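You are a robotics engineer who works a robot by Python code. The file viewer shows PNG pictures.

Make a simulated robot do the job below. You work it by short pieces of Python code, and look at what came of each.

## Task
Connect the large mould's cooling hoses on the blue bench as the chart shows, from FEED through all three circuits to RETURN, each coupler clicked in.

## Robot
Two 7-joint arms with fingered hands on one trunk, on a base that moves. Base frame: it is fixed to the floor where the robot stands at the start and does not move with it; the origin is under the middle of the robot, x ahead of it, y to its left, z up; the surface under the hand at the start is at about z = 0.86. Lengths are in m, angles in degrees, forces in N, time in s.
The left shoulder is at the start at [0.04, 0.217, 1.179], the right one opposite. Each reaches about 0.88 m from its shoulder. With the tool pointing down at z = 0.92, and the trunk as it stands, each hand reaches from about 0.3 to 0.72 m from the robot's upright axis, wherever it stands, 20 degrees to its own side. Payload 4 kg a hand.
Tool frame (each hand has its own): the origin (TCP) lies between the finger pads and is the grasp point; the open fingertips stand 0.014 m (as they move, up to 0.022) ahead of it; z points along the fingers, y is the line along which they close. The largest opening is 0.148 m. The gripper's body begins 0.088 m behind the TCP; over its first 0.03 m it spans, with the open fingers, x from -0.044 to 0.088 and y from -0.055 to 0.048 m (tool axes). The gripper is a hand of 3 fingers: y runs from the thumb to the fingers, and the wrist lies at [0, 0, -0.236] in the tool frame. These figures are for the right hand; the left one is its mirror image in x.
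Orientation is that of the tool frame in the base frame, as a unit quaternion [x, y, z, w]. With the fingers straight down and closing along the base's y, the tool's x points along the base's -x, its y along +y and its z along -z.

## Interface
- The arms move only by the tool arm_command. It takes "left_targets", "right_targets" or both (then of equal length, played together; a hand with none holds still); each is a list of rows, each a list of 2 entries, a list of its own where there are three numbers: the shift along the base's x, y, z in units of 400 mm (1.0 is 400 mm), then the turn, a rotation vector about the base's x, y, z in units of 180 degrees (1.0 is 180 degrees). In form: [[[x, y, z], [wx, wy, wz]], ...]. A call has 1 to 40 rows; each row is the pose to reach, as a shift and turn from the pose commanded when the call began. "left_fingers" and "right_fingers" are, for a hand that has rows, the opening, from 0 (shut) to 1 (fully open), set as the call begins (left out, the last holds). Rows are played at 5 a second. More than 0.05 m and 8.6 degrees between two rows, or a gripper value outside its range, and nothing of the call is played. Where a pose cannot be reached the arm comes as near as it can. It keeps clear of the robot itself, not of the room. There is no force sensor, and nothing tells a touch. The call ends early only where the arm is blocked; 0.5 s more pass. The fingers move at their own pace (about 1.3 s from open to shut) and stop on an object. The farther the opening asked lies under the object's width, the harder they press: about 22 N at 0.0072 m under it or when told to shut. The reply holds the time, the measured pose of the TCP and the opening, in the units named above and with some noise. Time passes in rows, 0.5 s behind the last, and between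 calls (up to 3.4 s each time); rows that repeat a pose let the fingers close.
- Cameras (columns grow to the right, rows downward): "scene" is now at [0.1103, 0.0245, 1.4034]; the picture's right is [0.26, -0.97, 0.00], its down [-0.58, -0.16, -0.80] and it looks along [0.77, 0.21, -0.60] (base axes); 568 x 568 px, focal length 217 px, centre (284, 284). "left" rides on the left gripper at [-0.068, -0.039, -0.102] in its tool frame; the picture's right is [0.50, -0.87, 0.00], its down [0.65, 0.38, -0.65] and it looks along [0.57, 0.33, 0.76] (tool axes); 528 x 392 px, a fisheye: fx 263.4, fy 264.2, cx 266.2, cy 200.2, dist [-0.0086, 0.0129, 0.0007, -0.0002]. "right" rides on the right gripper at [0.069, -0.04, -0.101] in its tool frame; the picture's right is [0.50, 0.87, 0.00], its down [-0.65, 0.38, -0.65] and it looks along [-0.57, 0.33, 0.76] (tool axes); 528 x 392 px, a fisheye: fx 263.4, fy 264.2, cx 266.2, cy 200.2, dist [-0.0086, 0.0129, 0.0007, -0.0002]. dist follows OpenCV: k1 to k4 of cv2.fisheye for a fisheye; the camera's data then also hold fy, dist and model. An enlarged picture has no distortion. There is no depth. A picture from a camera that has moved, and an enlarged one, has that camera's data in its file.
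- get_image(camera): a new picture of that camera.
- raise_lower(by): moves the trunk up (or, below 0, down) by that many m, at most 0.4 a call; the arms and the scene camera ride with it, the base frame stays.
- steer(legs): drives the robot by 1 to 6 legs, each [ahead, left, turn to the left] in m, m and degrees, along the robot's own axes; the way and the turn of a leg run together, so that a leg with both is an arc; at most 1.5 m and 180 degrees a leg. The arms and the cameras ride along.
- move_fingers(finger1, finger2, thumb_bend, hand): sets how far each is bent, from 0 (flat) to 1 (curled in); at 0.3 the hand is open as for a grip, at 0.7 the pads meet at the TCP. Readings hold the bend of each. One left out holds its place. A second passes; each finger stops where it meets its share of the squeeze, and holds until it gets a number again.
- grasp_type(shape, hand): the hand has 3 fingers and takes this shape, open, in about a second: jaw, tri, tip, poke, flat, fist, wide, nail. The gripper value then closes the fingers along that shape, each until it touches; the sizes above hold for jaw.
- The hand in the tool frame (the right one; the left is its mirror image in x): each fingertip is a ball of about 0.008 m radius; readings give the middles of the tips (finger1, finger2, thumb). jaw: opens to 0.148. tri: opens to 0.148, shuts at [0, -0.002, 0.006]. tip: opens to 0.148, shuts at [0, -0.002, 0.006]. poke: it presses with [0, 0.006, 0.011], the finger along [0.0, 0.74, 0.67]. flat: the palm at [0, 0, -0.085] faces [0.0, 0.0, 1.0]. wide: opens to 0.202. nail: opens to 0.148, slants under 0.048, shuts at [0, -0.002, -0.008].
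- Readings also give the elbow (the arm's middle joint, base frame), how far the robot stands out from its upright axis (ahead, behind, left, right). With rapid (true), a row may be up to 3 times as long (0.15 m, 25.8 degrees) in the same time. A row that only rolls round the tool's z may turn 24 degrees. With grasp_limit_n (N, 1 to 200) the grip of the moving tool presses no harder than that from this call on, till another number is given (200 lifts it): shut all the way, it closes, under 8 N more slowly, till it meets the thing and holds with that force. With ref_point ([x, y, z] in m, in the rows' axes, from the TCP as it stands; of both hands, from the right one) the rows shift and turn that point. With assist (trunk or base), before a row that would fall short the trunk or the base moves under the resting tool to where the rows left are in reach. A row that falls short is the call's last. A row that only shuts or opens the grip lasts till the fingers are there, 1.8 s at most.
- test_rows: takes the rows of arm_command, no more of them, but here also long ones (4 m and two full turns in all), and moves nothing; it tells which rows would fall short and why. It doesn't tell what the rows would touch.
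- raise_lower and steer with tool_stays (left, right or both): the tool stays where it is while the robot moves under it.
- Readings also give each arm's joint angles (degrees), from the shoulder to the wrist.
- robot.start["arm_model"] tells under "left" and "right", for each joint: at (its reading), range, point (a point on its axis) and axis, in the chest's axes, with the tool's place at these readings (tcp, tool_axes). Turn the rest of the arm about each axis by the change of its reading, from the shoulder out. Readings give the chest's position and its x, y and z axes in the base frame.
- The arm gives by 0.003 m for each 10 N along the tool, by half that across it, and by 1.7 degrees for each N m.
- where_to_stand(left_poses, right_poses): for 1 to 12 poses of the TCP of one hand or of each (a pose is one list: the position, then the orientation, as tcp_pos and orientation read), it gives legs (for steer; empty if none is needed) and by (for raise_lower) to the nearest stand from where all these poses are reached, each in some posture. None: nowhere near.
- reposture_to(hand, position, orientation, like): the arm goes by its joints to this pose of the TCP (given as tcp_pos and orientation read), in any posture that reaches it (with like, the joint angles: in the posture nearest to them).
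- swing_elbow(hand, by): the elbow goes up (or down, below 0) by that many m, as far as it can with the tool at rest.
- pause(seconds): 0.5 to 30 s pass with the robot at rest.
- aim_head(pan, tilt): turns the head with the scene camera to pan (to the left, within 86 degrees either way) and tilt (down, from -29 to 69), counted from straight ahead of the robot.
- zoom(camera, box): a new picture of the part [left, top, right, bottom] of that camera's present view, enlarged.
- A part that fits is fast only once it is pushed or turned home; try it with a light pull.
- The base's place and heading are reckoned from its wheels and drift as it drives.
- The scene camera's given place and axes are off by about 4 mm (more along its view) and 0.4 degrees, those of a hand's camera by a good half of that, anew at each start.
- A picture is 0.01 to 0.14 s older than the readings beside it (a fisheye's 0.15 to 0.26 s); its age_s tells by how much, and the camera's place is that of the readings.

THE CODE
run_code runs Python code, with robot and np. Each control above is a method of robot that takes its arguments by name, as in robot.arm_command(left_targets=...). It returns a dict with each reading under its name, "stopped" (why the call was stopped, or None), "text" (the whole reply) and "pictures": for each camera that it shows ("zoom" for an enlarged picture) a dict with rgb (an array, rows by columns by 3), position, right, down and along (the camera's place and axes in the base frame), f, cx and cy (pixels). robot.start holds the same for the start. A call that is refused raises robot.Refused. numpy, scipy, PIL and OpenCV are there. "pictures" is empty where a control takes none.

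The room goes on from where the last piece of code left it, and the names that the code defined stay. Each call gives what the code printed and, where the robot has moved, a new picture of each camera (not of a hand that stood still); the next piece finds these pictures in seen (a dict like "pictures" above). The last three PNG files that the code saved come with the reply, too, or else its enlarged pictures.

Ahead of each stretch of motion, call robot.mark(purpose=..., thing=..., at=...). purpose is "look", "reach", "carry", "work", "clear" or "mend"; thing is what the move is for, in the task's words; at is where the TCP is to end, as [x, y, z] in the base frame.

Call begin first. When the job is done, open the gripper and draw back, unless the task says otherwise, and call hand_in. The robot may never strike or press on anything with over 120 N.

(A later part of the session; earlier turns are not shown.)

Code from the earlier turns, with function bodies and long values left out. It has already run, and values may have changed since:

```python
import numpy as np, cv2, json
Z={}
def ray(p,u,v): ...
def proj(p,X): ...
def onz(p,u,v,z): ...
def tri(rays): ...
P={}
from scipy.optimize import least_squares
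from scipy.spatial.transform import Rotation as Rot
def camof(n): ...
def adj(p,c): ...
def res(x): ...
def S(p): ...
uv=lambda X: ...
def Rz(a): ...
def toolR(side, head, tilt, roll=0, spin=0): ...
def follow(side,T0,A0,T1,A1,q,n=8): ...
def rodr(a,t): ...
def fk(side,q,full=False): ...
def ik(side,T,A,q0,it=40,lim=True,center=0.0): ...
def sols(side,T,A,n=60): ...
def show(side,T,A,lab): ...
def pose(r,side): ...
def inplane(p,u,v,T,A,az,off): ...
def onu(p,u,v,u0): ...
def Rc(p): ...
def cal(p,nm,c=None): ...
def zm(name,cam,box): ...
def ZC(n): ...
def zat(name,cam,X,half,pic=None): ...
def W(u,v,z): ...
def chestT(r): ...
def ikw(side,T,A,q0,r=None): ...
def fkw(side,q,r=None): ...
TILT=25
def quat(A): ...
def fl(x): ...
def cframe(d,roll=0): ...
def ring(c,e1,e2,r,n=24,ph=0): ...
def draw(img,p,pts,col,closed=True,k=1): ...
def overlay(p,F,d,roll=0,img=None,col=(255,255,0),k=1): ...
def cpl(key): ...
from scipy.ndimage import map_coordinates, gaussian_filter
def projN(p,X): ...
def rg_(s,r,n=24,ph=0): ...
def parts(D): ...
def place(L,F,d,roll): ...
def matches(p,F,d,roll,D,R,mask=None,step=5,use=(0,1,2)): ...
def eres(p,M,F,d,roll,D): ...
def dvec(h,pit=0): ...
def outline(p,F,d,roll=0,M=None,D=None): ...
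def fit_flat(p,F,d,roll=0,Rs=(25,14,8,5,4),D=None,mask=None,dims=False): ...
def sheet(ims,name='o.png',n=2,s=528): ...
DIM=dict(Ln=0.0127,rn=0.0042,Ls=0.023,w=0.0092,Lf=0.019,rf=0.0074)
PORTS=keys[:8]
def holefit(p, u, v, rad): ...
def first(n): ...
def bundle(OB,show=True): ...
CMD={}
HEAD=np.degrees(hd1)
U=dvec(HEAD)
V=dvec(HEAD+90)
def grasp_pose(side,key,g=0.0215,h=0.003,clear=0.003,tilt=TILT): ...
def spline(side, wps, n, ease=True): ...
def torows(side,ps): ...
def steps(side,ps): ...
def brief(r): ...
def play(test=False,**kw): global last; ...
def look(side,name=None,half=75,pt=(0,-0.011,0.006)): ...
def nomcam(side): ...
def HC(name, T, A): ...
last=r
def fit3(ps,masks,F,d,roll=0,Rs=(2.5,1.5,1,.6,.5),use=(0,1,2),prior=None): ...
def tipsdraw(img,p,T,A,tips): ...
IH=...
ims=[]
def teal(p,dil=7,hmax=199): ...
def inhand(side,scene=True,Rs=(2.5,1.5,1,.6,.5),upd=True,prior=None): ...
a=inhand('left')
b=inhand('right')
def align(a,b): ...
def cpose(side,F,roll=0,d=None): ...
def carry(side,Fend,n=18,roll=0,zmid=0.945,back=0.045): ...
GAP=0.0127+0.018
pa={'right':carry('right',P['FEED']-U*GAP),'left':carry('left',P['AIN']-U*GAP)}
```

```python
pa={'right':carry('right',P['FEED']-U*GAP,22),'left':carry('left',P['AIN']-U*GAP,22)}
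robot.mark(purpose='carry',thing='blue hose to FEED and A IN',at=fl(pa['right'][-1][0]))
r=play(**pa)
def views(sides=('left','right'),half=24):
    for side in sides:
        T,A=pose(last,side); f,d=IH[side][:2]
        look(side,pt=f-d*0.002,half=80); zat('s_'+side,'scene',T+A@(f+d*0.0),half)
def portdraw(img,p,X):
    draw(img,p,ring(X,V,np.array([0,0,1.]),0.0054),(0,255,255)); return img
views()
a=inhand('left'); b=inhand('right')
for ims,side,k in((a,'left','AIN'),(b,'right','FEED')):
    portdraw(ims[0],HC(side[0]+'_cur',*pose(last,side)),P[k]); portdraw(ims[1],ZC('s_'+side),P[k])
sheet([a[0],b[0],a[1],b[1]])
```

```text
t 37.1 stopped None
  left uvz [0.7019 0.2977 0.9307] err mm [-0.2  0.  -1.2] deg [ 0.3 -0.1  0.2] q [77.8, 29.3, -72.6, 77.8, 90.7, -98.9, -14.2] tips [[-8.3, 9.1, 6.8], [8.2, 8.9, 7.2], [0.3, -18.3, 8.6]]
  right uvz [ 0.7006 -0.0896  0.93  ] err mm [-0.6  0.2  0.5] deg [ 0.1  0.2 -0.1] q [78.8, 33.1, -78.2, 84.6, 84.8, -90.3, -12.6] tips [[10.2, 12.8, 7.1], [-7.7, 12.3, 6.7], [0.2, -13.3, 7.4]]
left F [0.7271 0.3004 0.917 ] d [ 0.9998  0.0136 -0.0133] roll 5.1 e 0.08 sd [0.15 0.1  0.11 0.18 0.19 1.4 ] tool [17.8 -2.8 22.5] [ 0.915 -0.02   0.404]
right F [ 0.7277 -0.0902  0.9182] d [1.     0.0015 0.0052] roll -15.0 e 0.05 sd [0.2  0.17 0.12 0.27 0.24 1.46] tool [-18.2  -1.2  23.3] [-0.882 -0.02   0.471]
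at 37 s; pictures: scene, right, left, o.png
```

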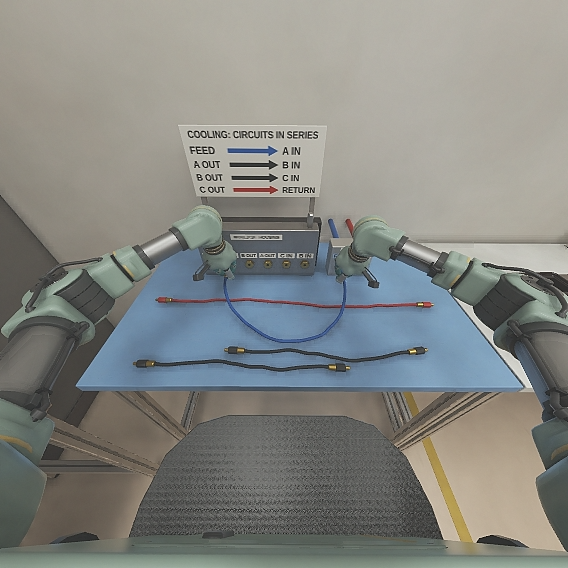

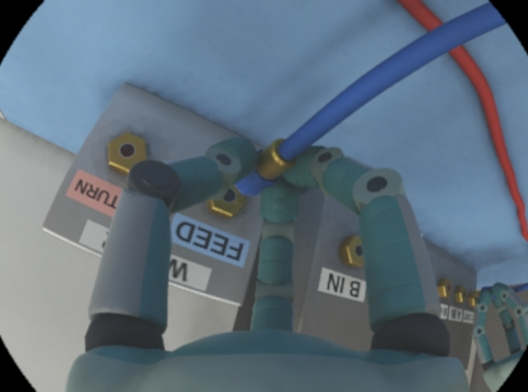

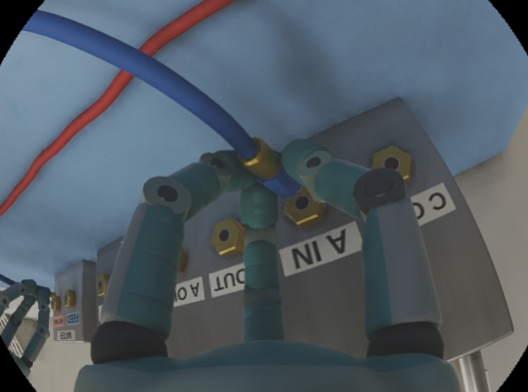

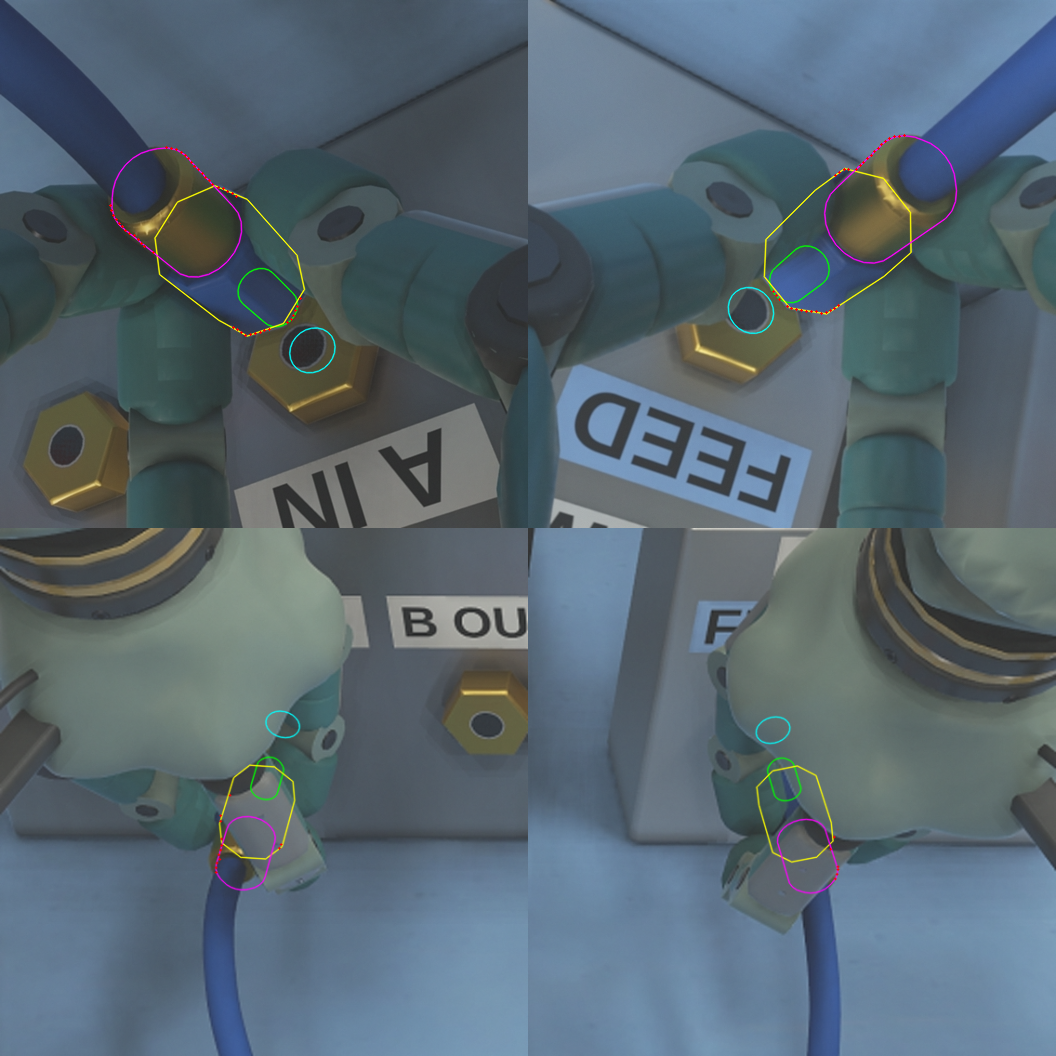

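```python
ims=[]
for side,oth in(('left','right'),('right','left')):
    T,A=pose(last,side); f,d=IH[side][:2]; X=T+A@f
    g=robot.get_image(camera=oth)['pictures'][oth]; print(proj(cal(g,oth),X))
    zat('x_'+side,oth,X,22,g); p=HC('x_'+side,*pose(last,oth))
    im=outline(p,X,A@d,IH[side][2]); portdraw(im,p,P['AIN' if side=='left' else 'FEED']); ims+= [p['rgb'],im]
sheet(ims)
```

```text
[481.0261 292.2106]
[ 49.3647 292.6001]
at 37 s; pictures: o.png
```

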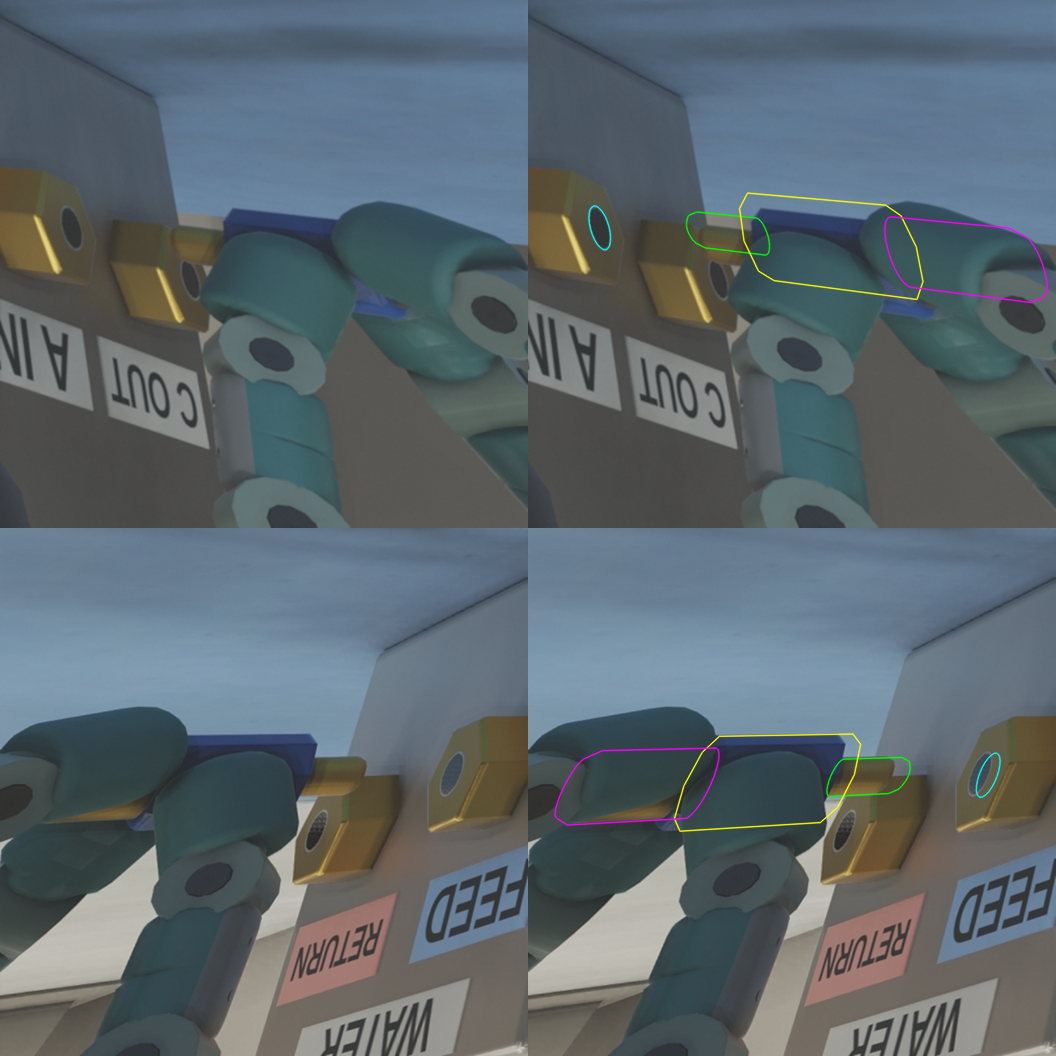

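```python
EZ=np.array([0,0,1.])
def holeedge(p,X,r0=0.0053,mask=None):
    im=p['rgb'].astype(float); yel=gaussian_filter(((im[...,0]+im[...,1])/2-im[...,2])/(im.mean(2)+20),0.8); H,Wd=yel.shape
    c=proj(p,X); ppm=p['f']/((X-p['position'])@p['along'])/1000
    if not(5<c[0]<Wd-5 and 5<c[1]<H-5): return None
    a=np.arange(48)*2*np.pi/48; xy=projN(p,X+r0*(np.outer(np.cos(a),V)+np.outer(np.sin(a),EZ)))-c
    tg=np.roll(xy,-1,0)-np.roll(xy,1,0); n=np.c_[tg[:,1],-tg[:,0]]; n/=np.linalg.norm(n,axis=1)[:,None]; n*=np.sign((n*xy).sum(1))[:,None]
    samp=lambda P_:map_coordinates(yel,[P_[...,1]-.5,P_[...,0]-.5],order=1,mode='nearest')
    R=3.5*ppm; g=np.arange(-R,R+.01,max(.5,ppm/5)); sx,sy=np.meshgrid(g,g); S_=np.stack([sx,sy],-1)[...,None,:]+c+xy
    dd=max(1.5,ppm*.4); sc=np.clip(samp(S_+n*dd)-samp(S_-n*dd),-.1,.3).mean(-1); i=np.unravel_index(np.argmax(sc),sc.shape); x=np.array([sx[i],sy[i],1.])
    for it in range(2):
        s=np.arange(-max(2.5,.8*ppm),max(2.5,.8*ppm),.25); base=c+x[:2]+xy*x[2]; pr=samp(base[:,None]+s[None,:,None]*n[:,None]); gr=np.gradient(pr,axis=1); j=gr.argmax(1)
        ok=(pr[:,-1]-pr[:,0]>.12)&(j>0)&(j<len(s)-1)
        if ok.sum()<20: return None
        m=base+s[j][:,None]*n
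        x=least_squares(lambda y:np.r_[((c+y[:2]+xy*y[2]-m)*n).sum(1)[ok],(y[2]-1)*10],x,loss='cauchy',f_scale=.7).x
    return c+x[:2],x[2],int(ok.sum()),ppm
def pzoom(name,cam,k,g,half=None):
    p=cal(g,cam); c=proj(p,P[k]); h,w=g['rgb'].shape[:2]
    if not(8<c[0]<w-8 and 8<c[1]<h-8) or np.hypot(c[0]-266,c[1]-200)>275: return False
    zat(name,cam,P[k],half or 30,g); return True
HO=[]
for cam in('left','right'):
    g=robot.get_image(camera=cam)['pictures'][cam]
    for k in PORTS:
        n=f'h_{cam}_{k}'
        if pzoom(n,cam,k,g):
            p=HC(n,*pose(last,cam)); o=holeedge(p,P[k])
            if o: print(cam,k,((o[0]-proj(p,P[k]))/o[3]).round(2),round(o[1],3),o[2],round(o[3],1)); HO.append((n,cam,k,o))
sheet([Z[h[0]]['rgb'] for h in HO],n=5,s=200)
```

```text
left COUT [-1.71 -1.09] 1.071 34 10.6
left AIN [-2.14 -0.86] 1.071 48 11.0
left BOUT [-2.31 -0.65] 1.068 48 9.8
left BIN [-2.51 -0.42] 1.071 48 4.7
left FEED [-2.15 -0.2 ] 1.049 48 3.0
left RETURN [-1.96 -0.28] 1.077 48 2.4
right COUT [-0.12  0.45] 1.005 32 2.5
right AIN [-0.03  0.06] 1.093 48 3.0
right BOUT [-0.32 -0.07] 1.093 48 3.8
right BIN [-0.8  -0.17] 1.073 34 8.5
right FEED [-1.17 -0.26] 1.071 31 10.9
right RETURN [-1.48 -0.36] 1.073 48 10.2
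at 37 s; pictures: o.png
```

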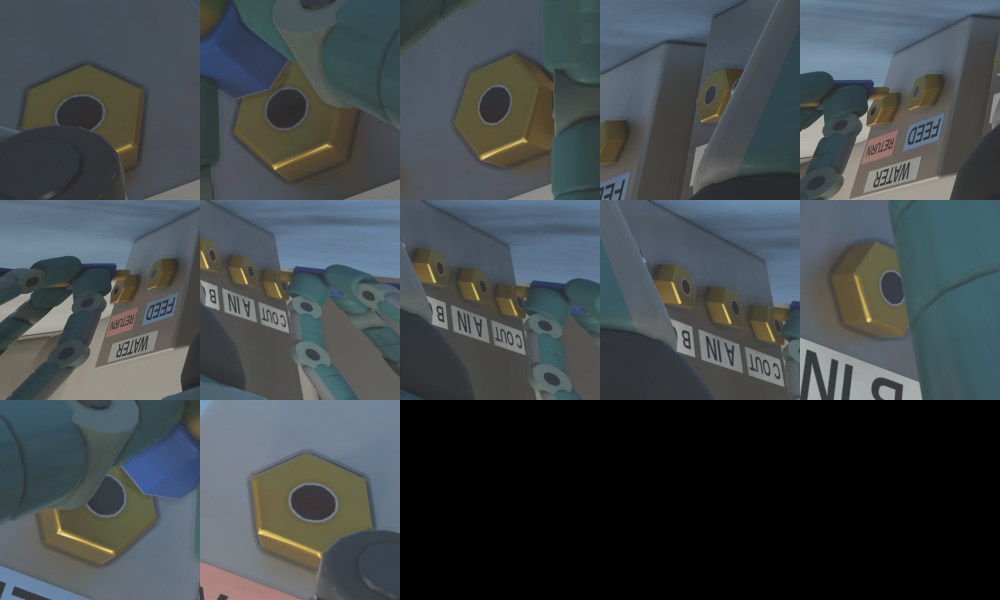

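```python
def wadj(p,c):
    q=adj(p,c); q.pop('lab',None); return q
def campnp(cam,HO,base):
    L=[(base(n),k,o) for n,c_,k,o in HO if c_==cam and o[2]>=30 and abs(o[1]-1)<.06]
    def rs(x): return np.concatenate([(proj(adj(p,x),P[k])-o[0])/max(.7,o[3]*.15) for p,k,o in L]+[x[:3]/.0012,x[3:]/.003])
    s=least_squares(rs,np.zeros(6),x_scale=1e-3,loss='soft_l1'); return s.x,np.abs(s.fun[:-6]).max() if L else 0,len(L)
R0=0.0057
def locate(cam,show=True):
    HO=[]; T,A=pose(last,cam); ks=[]
    if cam=='scene': return
    g=robot.get_image(camera=cam)['pictures'][cam]
    for k in PORTS:
        if k in DONE: continue
        n=f'h_{cam}_{k}'
        if pzoom(n,cam,k,g):
            o=holeedge(HC(n,T,A),P[k],R0)
            if o: HO.append((n,cam,k,o)); ks.append(k)
    x,e,n=campnp(cam,HO,lambda n:HC(n,T,A))
    if show: print(cam,'cam fix mm',(uv(x[:3])*1000).round(1),'deg',uv(np.degrees(x[3:])).round(2),'maxres',round(e,1),n,ks)
    return x
DONE=set()
FIX={c:locate(c) for c in('left','right')}
def measure(side,port,cross=True,Rs=(3,2,1.2,.7,.5),prior=None,init=None):
    oth='right' if side=='left' else 'left'; T,A=pose(last,side); f,d,ro=IH[side]
    ps=[wadj(HC(side[0]+'_cur',T,A),FIX[side])]+([wadj(HC('x_'+side,*pose(last,oth)),FIX[oth])] if cross else [])
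    Te=T+FIX[side][:3]; F0=Te+A@f if init is None else init
    (F,dw,ro),Ms,e,sd=fit3(ps,[teal(p) for p in ps],F0,A@d,ro,Rs,prior=prior)
    IH[side]=(A.T@(F-Te),A.T@dw,ro)
    print(side,'tip-port mm',(uv(F+dw*.0127-P[port])*1000).round(1),'F-port',(uv(F-P[port])*1000).round(1),'yaw,pitch',np.degrees(uv(dw)[1:]).round(1),'roll',round(ro),'e',round(e,2),'sd',sd.round(2),'tool',(IH[side][0]*1000).round(1),IH[side][1].round(3))
    return F,dw,[portdraw(outline(p,F,dw,ro,M),p,P[port]) for p,M in zip(ps,Ms)]
ME={}
ims=[]
for side,port in(('left','AIN'),('right','FEED')):
    T,A=pose(last,side); f,d,ro=IH[side]; los=np.array(nomcam(side)[0])-f; los/=np.linalg.norm(los); IH[side]=(f+los*0.003,d,ro)
    F,dw,im=measure(side,port); ME[side]=(F,dw); ims+=im
sheet(ims)
```

```text
left cam fix mm [2.2 1.6 0.5] deg [ 0.01 -0.06 -0.13] maxres 0.7 6 ['COUT', 'AIN', 'BOUT', 'BIN', 'FEED', 'RETURN']
right cam fix mm [ 0.1  1.4 -0.2] deg [ 0.01  0.01 -0.05] maxres 0.4 6 ['COUT', 'AIN', 'BOUT', 'BIN', 'FEED', 'RETURN']
left tip-port mm [-18.9   3.4   0.3] F-port [-31.6   3.2   0.7] yaw,pitch [ 1.  -1.8] roll 1 e 0.02 sd [0.05 0.12 0.04 0.18 0.14 1.15] tool [15.9 -3.8 19.3] [ 0.907 -0.024  0.42 ]
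right tip-port mm [-18.8   1.6  -0.5] F-port [-31.5   1.7  -0.5] yaw,pitch [-0.5  0.2] roll -15 e 0.03 sd [0.05 0.08 0.03 0.16 0.11 1.1 ] tool [-17.1  -1.8  22.1] [-0.881 -0.031  0.472]
at 37 s; pictures: o.png
```

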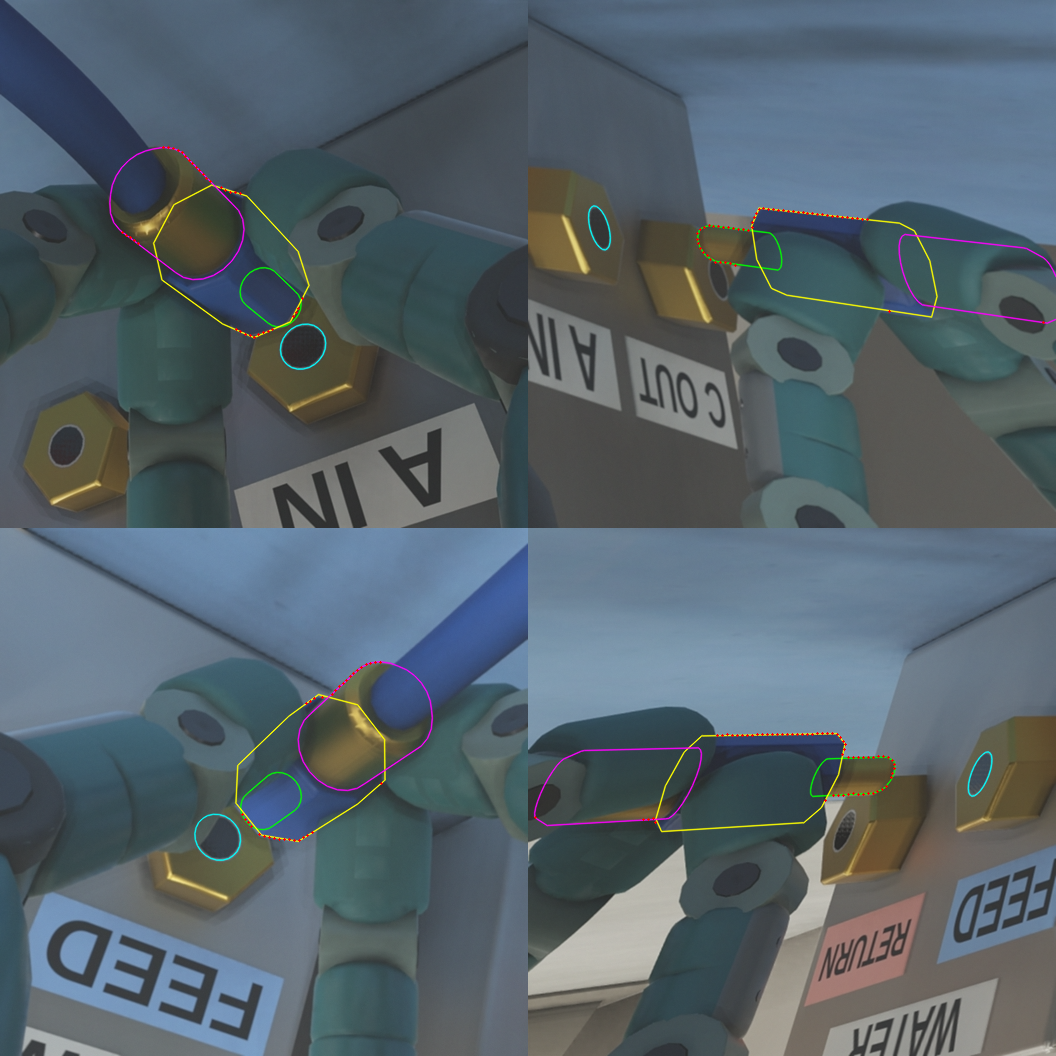

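```python
def aim(side,port,F,dw,ahead):
    # command pose that puts the sleeve's front 'ahead' m past the socket face, axis along U
    T0,A0=CMD[side]; R=align(dw,U); return (P[port]+U*ahead)+R@(T0-F),R@A0
PORT={'left':'AIN','right':'FEED'}
pa={}
for s in PORT:
    a=aim(s,PORT[s],*ME[s],-0.022); b=aim(s,PORT[s],*ME[s],-0.0140); pa[s]=spline(s,[a+(.5,),b+(1.,)],5)
robot.mark(purpose='carry',thing='blue hose to FEED and A IN',at=fl(pa['right'][-1][0]))
r=play(**pa)
def survey(sides,cross=True,name='o.png',Rs=(3,2,1.2,.7,.5),prior=None):
    cams=['left','right'] if cross else sides
    for c in cams: FIX[c]=locate(c)
    ims=[]
    for side in sides:
        oth='right' if side=='left' else 'left'; T,A=pose(last,side); f,d=IH[side][:2]
        look(side,pt=f-d*0.008,half=62)
        if cross:
            X=T+A@(f-d*.004); g=robot.get_image(camera=oth)['pictures'][oth]; dist=np.linalg.norm(X-g['position']); zat('x_'+side,oth,X,int(np.clip(10/dist,20,60)),g)
        F,dw,im=measure(side,PORT[side],cross,Rs,prior); ME[side]=(F,dw); ims+=im
    sheet(ims,name)
survey(['left','right'])
```

```text
t 38.5 stopped None
  left uvz [0.7197 0.2937 0.9282] err mm [ 0.4 -1.2 -2.2] deg [0.2 0.3 0.1] q [77.3, 27.5, -71.8, 74.1, 87.9, -96.0, -18.4] tips [[-8.3, 9.1, 6.8], [8.2, 8.9, 7.2], [0.3, -18.3, 8.6]]
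  right uvz [ 0.7192 -0.0917  0.9311] err mm [0.5 0.  1. ] deg [ 0.1 -0.1 -0.2] q [79.0, 31.1, -77.3, 79.0, 84.9, -88.7, -17.5] tips [[10.2, 12.8, 7.1], [-7.7, 12.3, 6.7], [0.2, -13.3, 7.4]]
left cam fix mm [0.6 1.2 0.7] deg [ 0.15 -0.05 -0.07] maxres 0.7 4 ['COUT', 'AIN', 'BOUT', 'BIN', 'FEED']
right cam fix mm [-0.5  1.8 -0.6] deg [0.04 0.04 0.01] maxres 0.3 4 ['AIN', 'BOUT', 'AOUT', 'FEED', 'RETURN']
left tip-port mm [-2.2 -1.3 -1.3] F-port [-14.9  -1.4  -1.2] yaw,pitch [ 0.2 -0.4] roll 8 e 0.04 sd [0.04 0.09 0.03 0.15 0.12 1.05] tool [16.  -4.2 19.5] [ 0.907 -0.028  0.42 ]
right tip-port mm [-0.9  0.5  0.3] F-port [-13.6   0.4   0.3] yaw,pitch [0.5 0. ] roll -13 e 0.09 sd [0.07 0.09 0.03 0.18 0.14 1.29] tool [-17.   -1.7  21.9] [-0.879 -0.022  0.477]
at 39 s; pictures: scene, right, left, o.png
```

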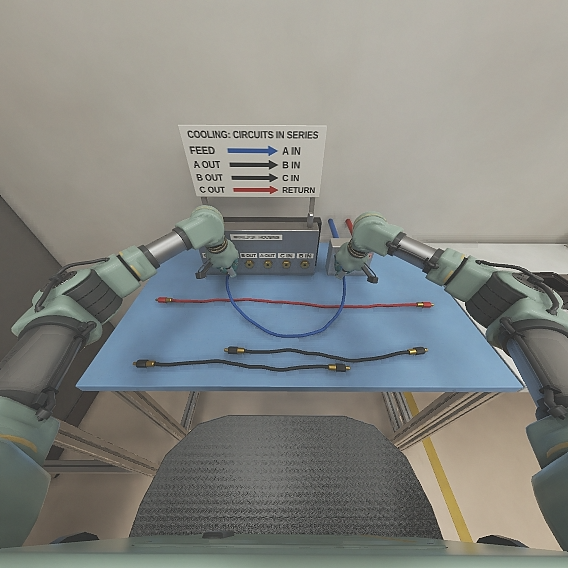

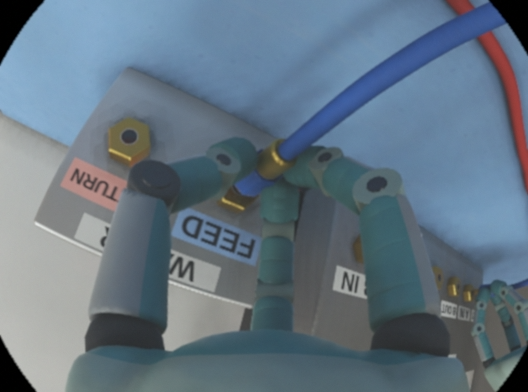

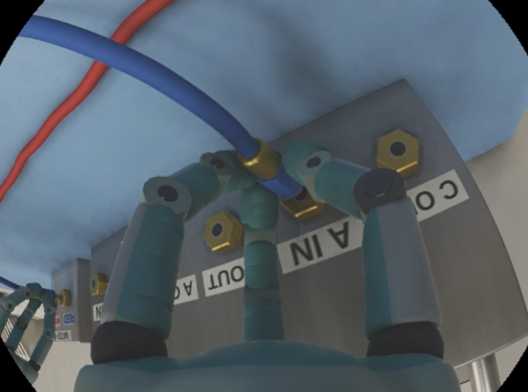

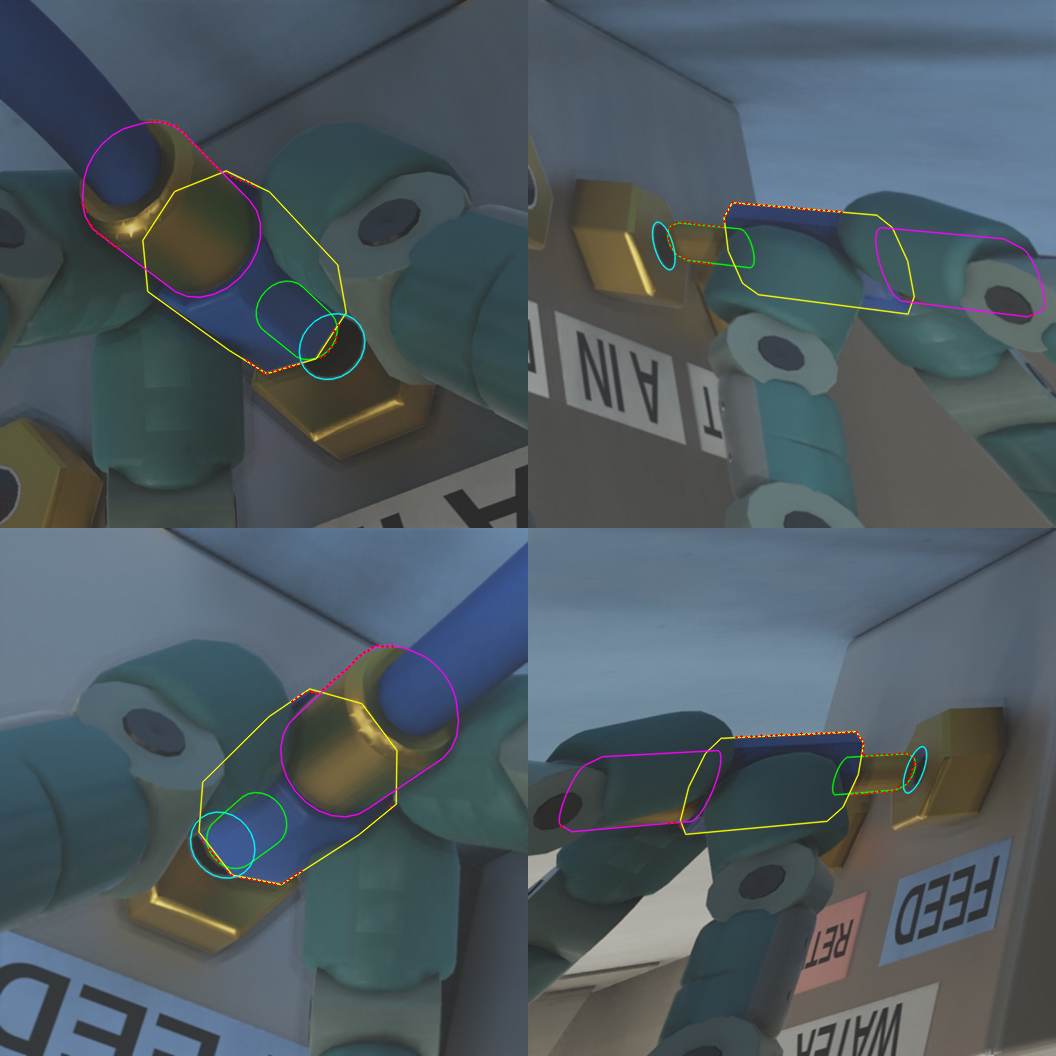

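```python
def push(side,ahead,n=6,first=-0.011):
    F,dw=ME[side]; cur=(F-P[PORT[side]])@U
    a=aim(side,PORT[side],F,dw,max(first,cur+0.001)); b=aim(side,PORT[side],F,dw,ahead)
    return [a]+[(a[0]+(b[0]-a[0])*s,b[1]) for s in np.arange(1,n)/(n-1)]
pa=push('right',0.003)
robot.mark(purpose='work',thing='blue coupler into FEED',at=fl(pa[-1][0]))
r=play(right=pa)
survey(['right'])
```

```text
t 40.1 stopped None
  left uvz [0.7188 0.2928 0.9303] err mm [-0.4 -2.1 -0.1] deg [0.2 0.3 0.1] q [77.3, 27.3, -71.8, 73.4, 87.9, -95.8, -18.8] tips [[-8.3, 9.1, 6.8], [8.2, 8.9, 7.2], [0.3, -18.3, 8.6]]
  right uvz [ 0.7298 -0.0928  0.9303] err mm [-5.6 -1.   0.5] deg [ 0.   0.4 -0.3] q [79.3, 28.9, -76.9, 73.7, 85.3, -87.9, -20.4] tips [[12.4, 11.3, 6.8], [-4.8, 13.1, 6.4], [-0.2, -14.5, 5.5]]
left cam fix mm [0.9 1.5 0.3] deg [ 0.17 -0.04 -0.04] maxres 0.2 3 ['COUT', 'BOUT', 'BIN', 'FEED']
right cam fix mm [-0.4  1.9  0.4] deg [ 0.05 -0.01  0.08] maxres 0.4 4 ['AIN', 'BOUT', 'AOUT', 'FEED', 'RETURN']
right tip-port mm [ 8.2  0.  -0.1] F-port [-4.5 -0.2  0. ] yaw,pitch [ 0.9 -0.6] roll -18 e 0.05 sd [0.05 0.08 0.03 0.16 0.11 0.85] tool [-15.6  -0.9  21.5] [-0.878 -0.004  0.479]
at 40 s; pictures: scene, right, o.png
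```

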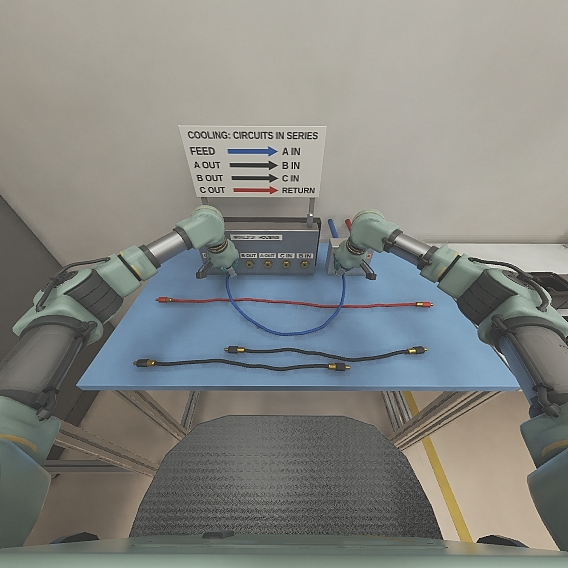

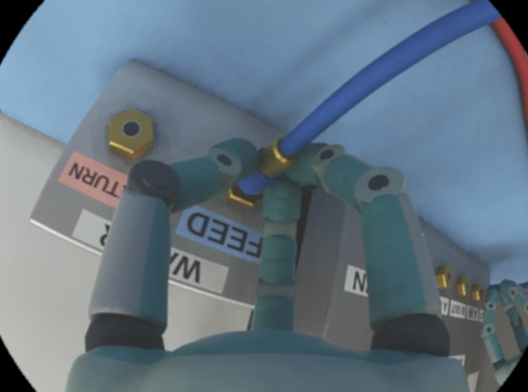

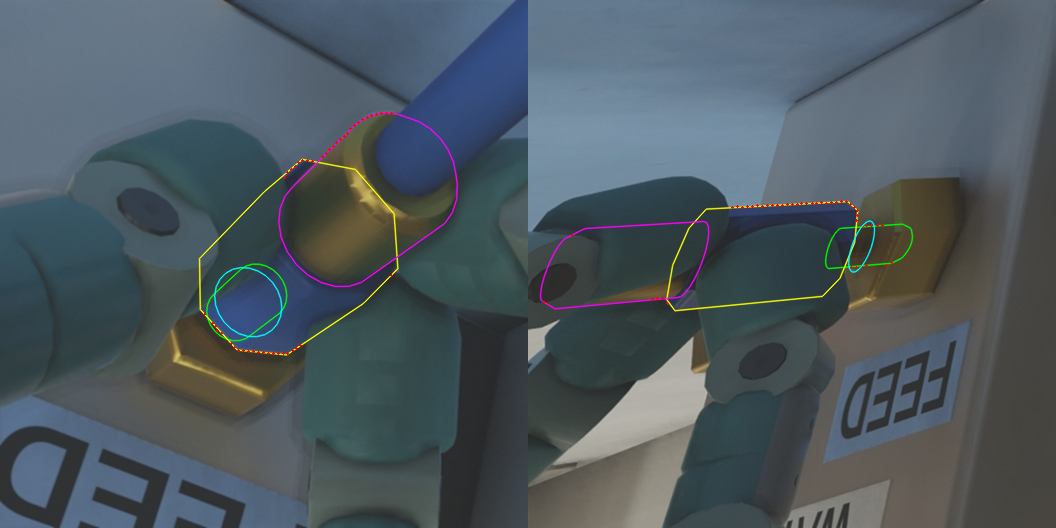

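```python
T,A=pose(last,'right')
zat('xw','left',T+[0,0,0.03],45); p=wadj(HC('xw',*pose(last,'left')),FIX['left'])
im=np.ascontiguousarray(p['rgb'].copy())
for vv,col in((0.0,(255,255,0)),(0.02,(0,255,0)),(0.032,(255,0,255))):
    draw(im,p,[P['FEED']+U*0.0105+V*vv+EZ*h for h in(-0.03,0.066)],col,False)
zat('rw','right',T+A@np.array([-0.03,0.015,-0.02]),90)
sheet([im,Z['rw']['rgb']])
```

```text
at 40 s; pictures: o.png
```

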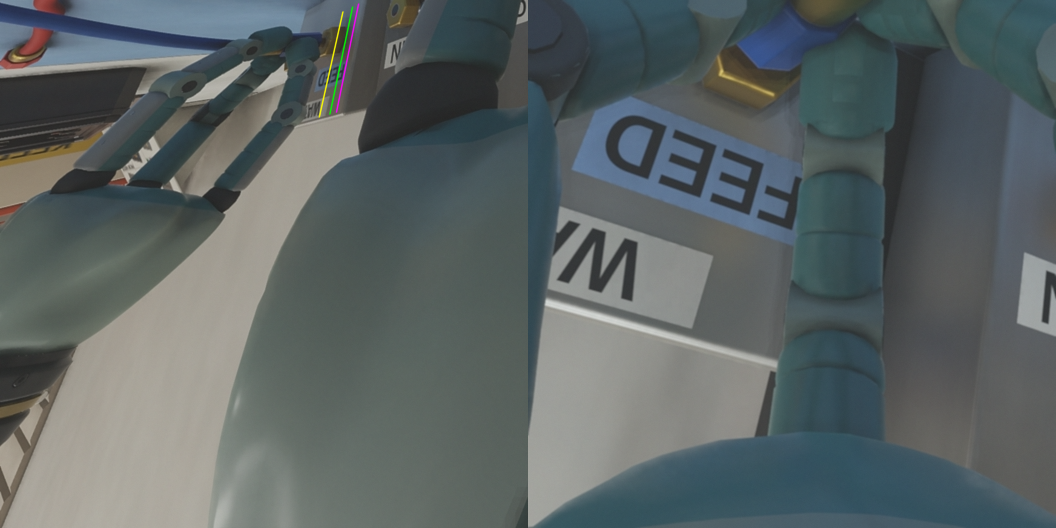

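```python
T0,A0=CMD['right']
r=play(right=[(T0+U*0.0025,A0),(T0+U*0.005,A0),(T0+U*0.005,A0)])
survey(['right'])
```

```text
t 40.8 stopped None
  left uvz [0.7193 0.2929 0.93  ] err mm [ 0.  -2.  -0.4] deg [0.2 0.2 0. ] q [77.3, 27.2, -71.8, 73.3, 87.9, -95.8, -19.0] tips [[-8.3, 9.1, 6.8], [8.2, 8.9, 7.2], [0.3, -18.3, 8.6]]
  right uvz [ 0.7362 -0.0919  0.9304] err mm [-4.2 -0.1  0.6] deg [ 0.   0.4 -0.3] q [79.3, 28.0, -76.7, 71.6, 85.2, -87.4, -21.8] tips [[12.4, 11.8, 8.7], [-4.0, 13.6, 5.3], [0.0, -12.8, 6.7]]
left cam fix mm [0.2 1.1 0.5] deg [ 0.15 -0.03  0.08] maxres 0.2 3 ['COUT', 'BOUT', 'BIN']
right cam fix mm [-2.   1.   0.1] deg [0.09 0.02 0.04] maxres 0.5 4 ['AIN', 'BOUT', 'AOUT', 'FEED', 'RETURN']
right tip-port mm [11.  0. -0.] F-port [-1.7 -0.2 -0.3] yaw,pitch [1.1 1.3] roll -20 e 0.04 sd [0.06 0.08 0.04 0.18 0.17 0.85] tool [-13.8  -0.8  20.8] [-0.894 -0.     0.449]
at 41 s; pictures: scene, right, o.png
```

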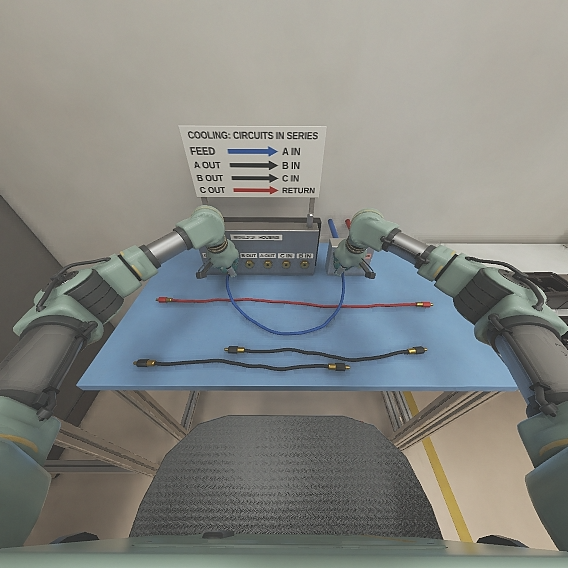

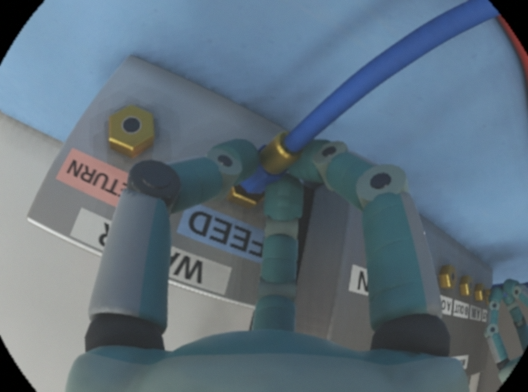

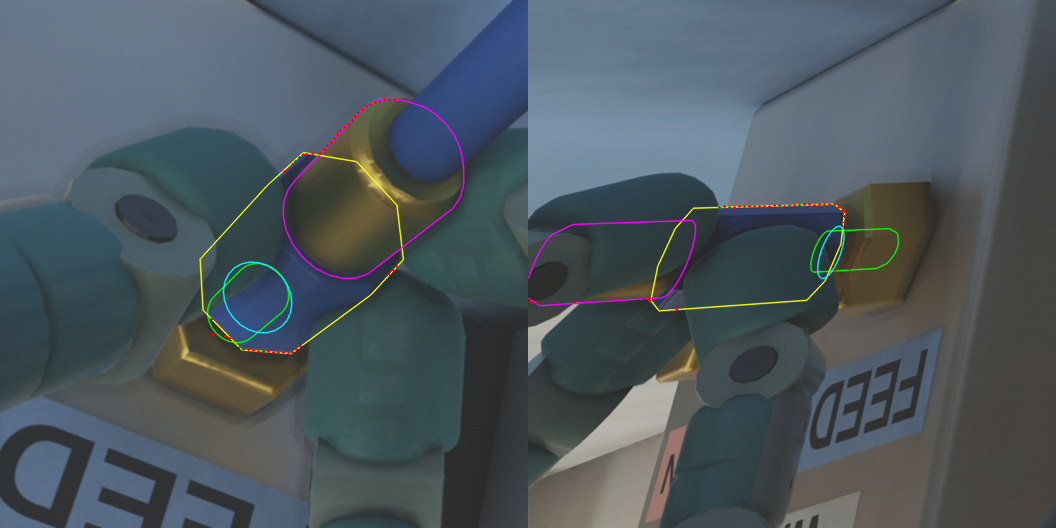

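```python
T0,A0=CMD['right']
r=play(right=[(T0+U*0.002,A0),(T0+U*0.004,A0),(T0+U*0.004,A0)])
survey(['right'])
```

```text
t 41.5 stopped None
  left uvz [0.7185 0.293  0.9307] err mm [-0.8 -2.   0.3] deg [0.1 0.1 0.1] q [77.3, 27.2, -71.7, 73.1, 87.8, -95.7, -19.1] tips [[-8.3, 9.1, 6.8], [8.2, 8.9, 7.2], [0.3, -18.3, 8.6]]
  right uvz [ 0.7384 -0.0926  0.9307] err mm [-6.  -0.8  0.9] deg [ 0.   0.4 -0.3] q [79.4, 27.4, -76.5, 70.0, 85.4, -87.2, -22.8] tips [[13.8, 12.4, 7.3], [-2.3, 12.8, 6.3], [0.0, -12.8, 6.7]]
left cam fix mm [0.7 1.4 0.2] deg [ 0.19 -0.04 -0.02] maxres 0.2 3 ['COUT', 'BOUT', 'BIN']
right cam fix mm [-0.4  2.   0.4] deg [ 0.03 -0.01  0.03] maxres 0.5 4 ['AIN', 'BOUT', 'AOUT', 'FEED', 'RETURN']
right tip-port mm [14.3 -0.   0.1] F-port [ 1.6 -0.1 -0.1] yaw,pitch [0.3 0.8] roll -19 e 0.09 sd [0.08 0.08 0.05 0.17 0.15 1.04] tool [-13.1  -1.1  20.8] [-0.89  -0.014  0.457]
at 42 s; pictures: scene, o.png
```

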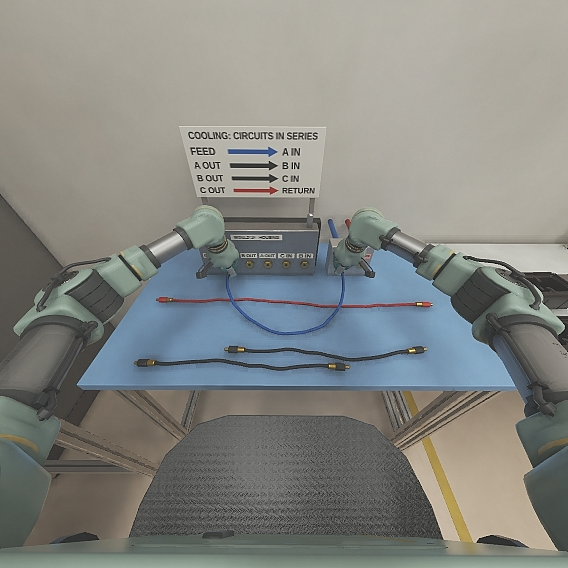

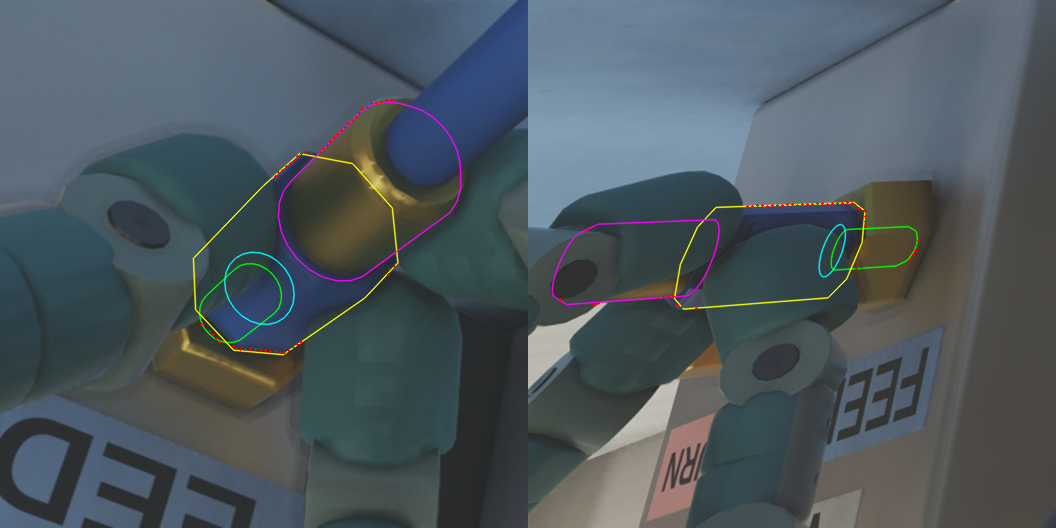

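```python
T0,A0=CMD['right']
r=play(right=[(T0+U*0.003,A0),(T0+U*0.003,A0),(T0+U*0.003,A0)])
survey(['right']); sheet([Z['r_cur']['rgb'],Z['x_right']['rgb']],'o2.png')
```

```text
t 42.2 stopped None
  left uvz [0.7185 0.2931 0.9306] err mm [-0.8 -1.9  0.2] deg [0.1 0.1 0.1] q [77.3, 27.1, -71.7, 73.0, 87.8, -95.7, -19.2] tips [[-8.3, 9.1, 6.8], [8.2, 8.9, 7.2], [0.3, -18.3, 8.6]]
  right uvz [ 0.7413 -0.0913  0.9316] err mm [-6.1  0.6  1.8] deg [ 0.2  0.5 -0.3] q [79.5, 27.0, -76.3, 69.0, 85.5, -87.1, -23.5] tips [[15.0, 12.4, 8.8], [-0.6, 13.1, 4.6], [0.0, -12.8, 6.7]]
left cam fix mm [0.6 1.3 0.2] deg [ 0.19 -0.04 -0.02] maxres 0.1 3 ['COUT', 'BOUT', 'BIN']
right cam fix mm [-0.7  0.8  0.2] deg [-0.07  0.01 -0.01] maxres 0.5 4 ['AIN', 'BOUT', 'AOUT', 'CIN', 'RETURN']
right tip-port mm [16.8 -0.6  1.9] F-port [ 4.1 -0.4  1.1] yaw,pitch [-0.8  3.7] roll -12 e 0.07 sd [0.07 0.08 0.04 0.14 0.11 0.87] tool [-13.3  -1.5  20.3] [-0.912 -0.034  0.41 ]
at 42 s; pictures: scene, o.png, o2.png
```

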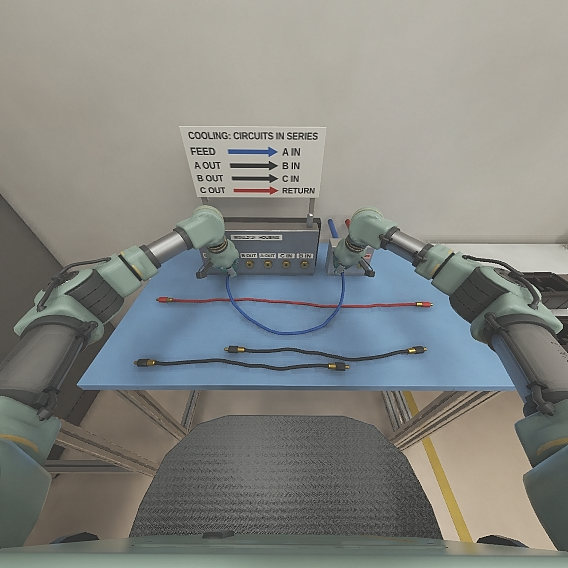

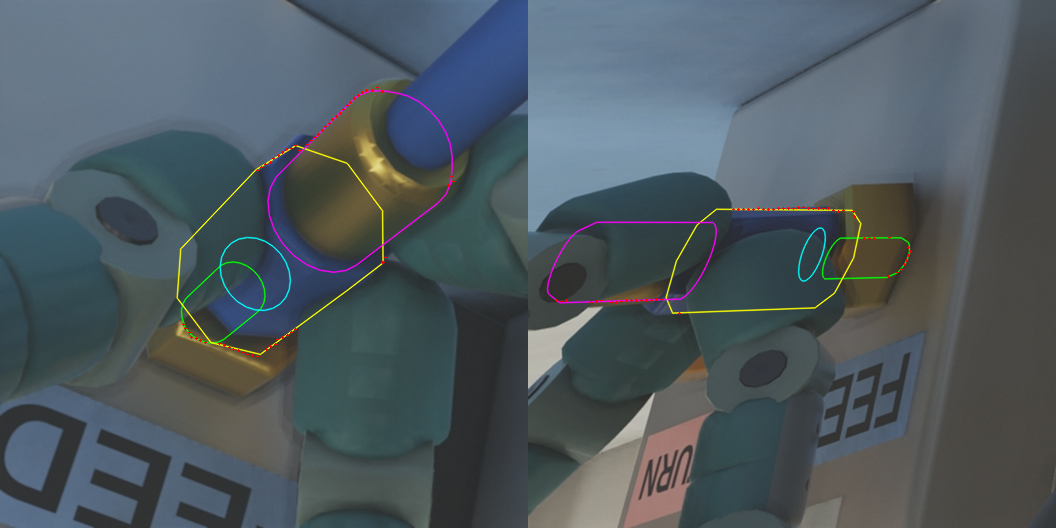

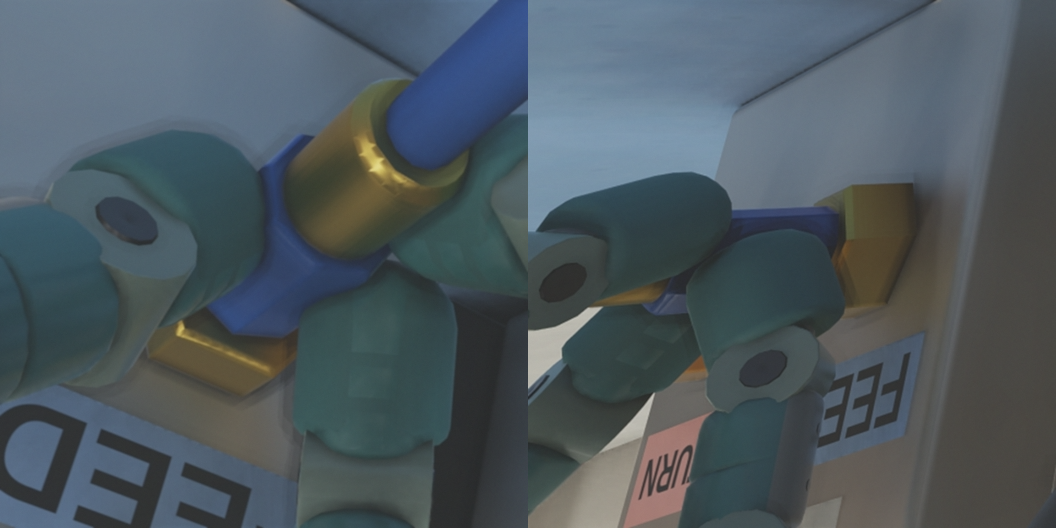

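```python
def seated(side,port,cross=True,show=True,ss=np.arange(-0.008,0.0021,0.001)):
    oth='right' if side=='left' else 'left'; T,A=pose(last,side)
    ps=[wadj(HC(side[0]+'_cur',T,A),FIX[side])]+([wadj(HC('x_'+side,*pose(last,oth)),FIX[oth])] if cross else [])
    mk=[teal(p) for p in ps]; best=[]
    for s in ss[::2]:
        (F,dw,ro),Ms,e,sd=fit3(ps,mk,P[port]+U*s,U,IH[side][2],(1.2,.7,.5),use=(1,2),prior=np.array([.3,1,1,.3,.3,.03]))
        r_=np.concatenate([eres(p,M,F,dw,ro,DIM) for p,M in zip(ps,Ms) if len(M)]); best.append(((np.abs(r_)<1).sum(),F,dw,ro,Ms))
    n,F,dw,ro,Ms=max(best,key=lambda b:b[0]); Te=T+FIX[side][:3]; IH[side]=(A.T@(F-Te),A.T@dw,ro); ME[side]=(F,dw)
    print(side,port,'F-port',(uv(F-P[port])*1000).round(1),'yaw,pitch',np.degrees(uv(dw)[1:]).round(1),'inl',[(int(b[0]),round(float((b[1]-P[port])@U*1000),1)) for b in best],'tool',(IH[side][0]*1000).round(1))
    return [outline(p,F,dw,ro,M) for p,M in zip(ps,Ms)]+[p['rgb'] for p in ps]
def survey2(sides,cross=True):
    for c in(['left','right'] if cross else sides): FIX[c]=locate(c)
    ims=[]
    for side in sides:
        oth='right' if side=='left' else 'left'; X=P[PORT[side]]-U*0.012
        zat(side[0]+'_cur',side,X,62)
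        if cross:
            g=robot.get_image(camera=oth)['pictures'][oth]; dist=np.linalg.norm(X-g['position']); zat('x_'+side,oth,X,int(np.clip(10/dist,20,60)),g)
        ims+=seated(side,PORT[side],cross)
    sheet(ims)
DONE.add('FEED')
seated('right','FEED')
T0,A0=CMD['right']
robot.mark(purpose='work',thing='blue coupler in FEED, light pull',at=fl(T0-U*0.016))
r=play(right=[(T0-U*0.006,A0),(T0-U*0.012,A0),(T0-U*0.016,A0),(T0-U*0.016,A0)])
survey2(['right'])
```

```text
right FEED F-port [ 0.8 -0.2 -0.2] yaw,pitch [ 0.1 -0. ] inl [(34, -7.2), (38, -4.1), (48, -2.5), (62, -0.8), (78, 0.6), (80, 0.8)] tool [-9.8 -1.3 19.9]
t 43.5 stopped None
  left uvz [0.7213 0.2942 0.9282] err mm [ 2.1 -0.7 -2.2] deg [0.2 0.3 0.3] q [77.4, 27.7, -71.8, 74.4, 88.0, -96.1, -18.2] tips [[-8.3, 9.1, 6.8], [8.2, 8.9, 7.2], [0.3, -18.3, 8.6]]
  right uvz [ 0.7375 -0.0913  0.9296] err mm [ 6.1  0.6 -0.2] deg [ 0.1 -0.5 -0.2] q [79.2, 29.2, -76.6, 74.4, 84.2, -87.5, -20.0] tips [[13.0, 13.2, 8.3], [-4.2, 13.1, 7.2], [0.0, -12.8, 6.7]]
left cam fix mm [1.  1.1 0.5] deg [ 0.07 -0.05 -0.1 ] maxres 0.3 3 ['COUT', 'AIN', 'BOUT', 'BIN']
right cam fix mm [-0.1  1.   1.1] deg [ 0.08 -0.04  0.02] maxres 0.3 3 ['AIN', 'BOUT', 'AOUT', 'RETURN']
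right FEED F-port [ 0.4 -0.2 -0.3] yaw,pitch [-1.4  1.6] inl [(38, -8.8), (43, -4.6), (56, -1.8), (76, 0.3), (81, 0.4), (77, 0.6)] tool [-12.3  -1.6  20.6]
at 43 s; pictures: scene, right, o.png
```

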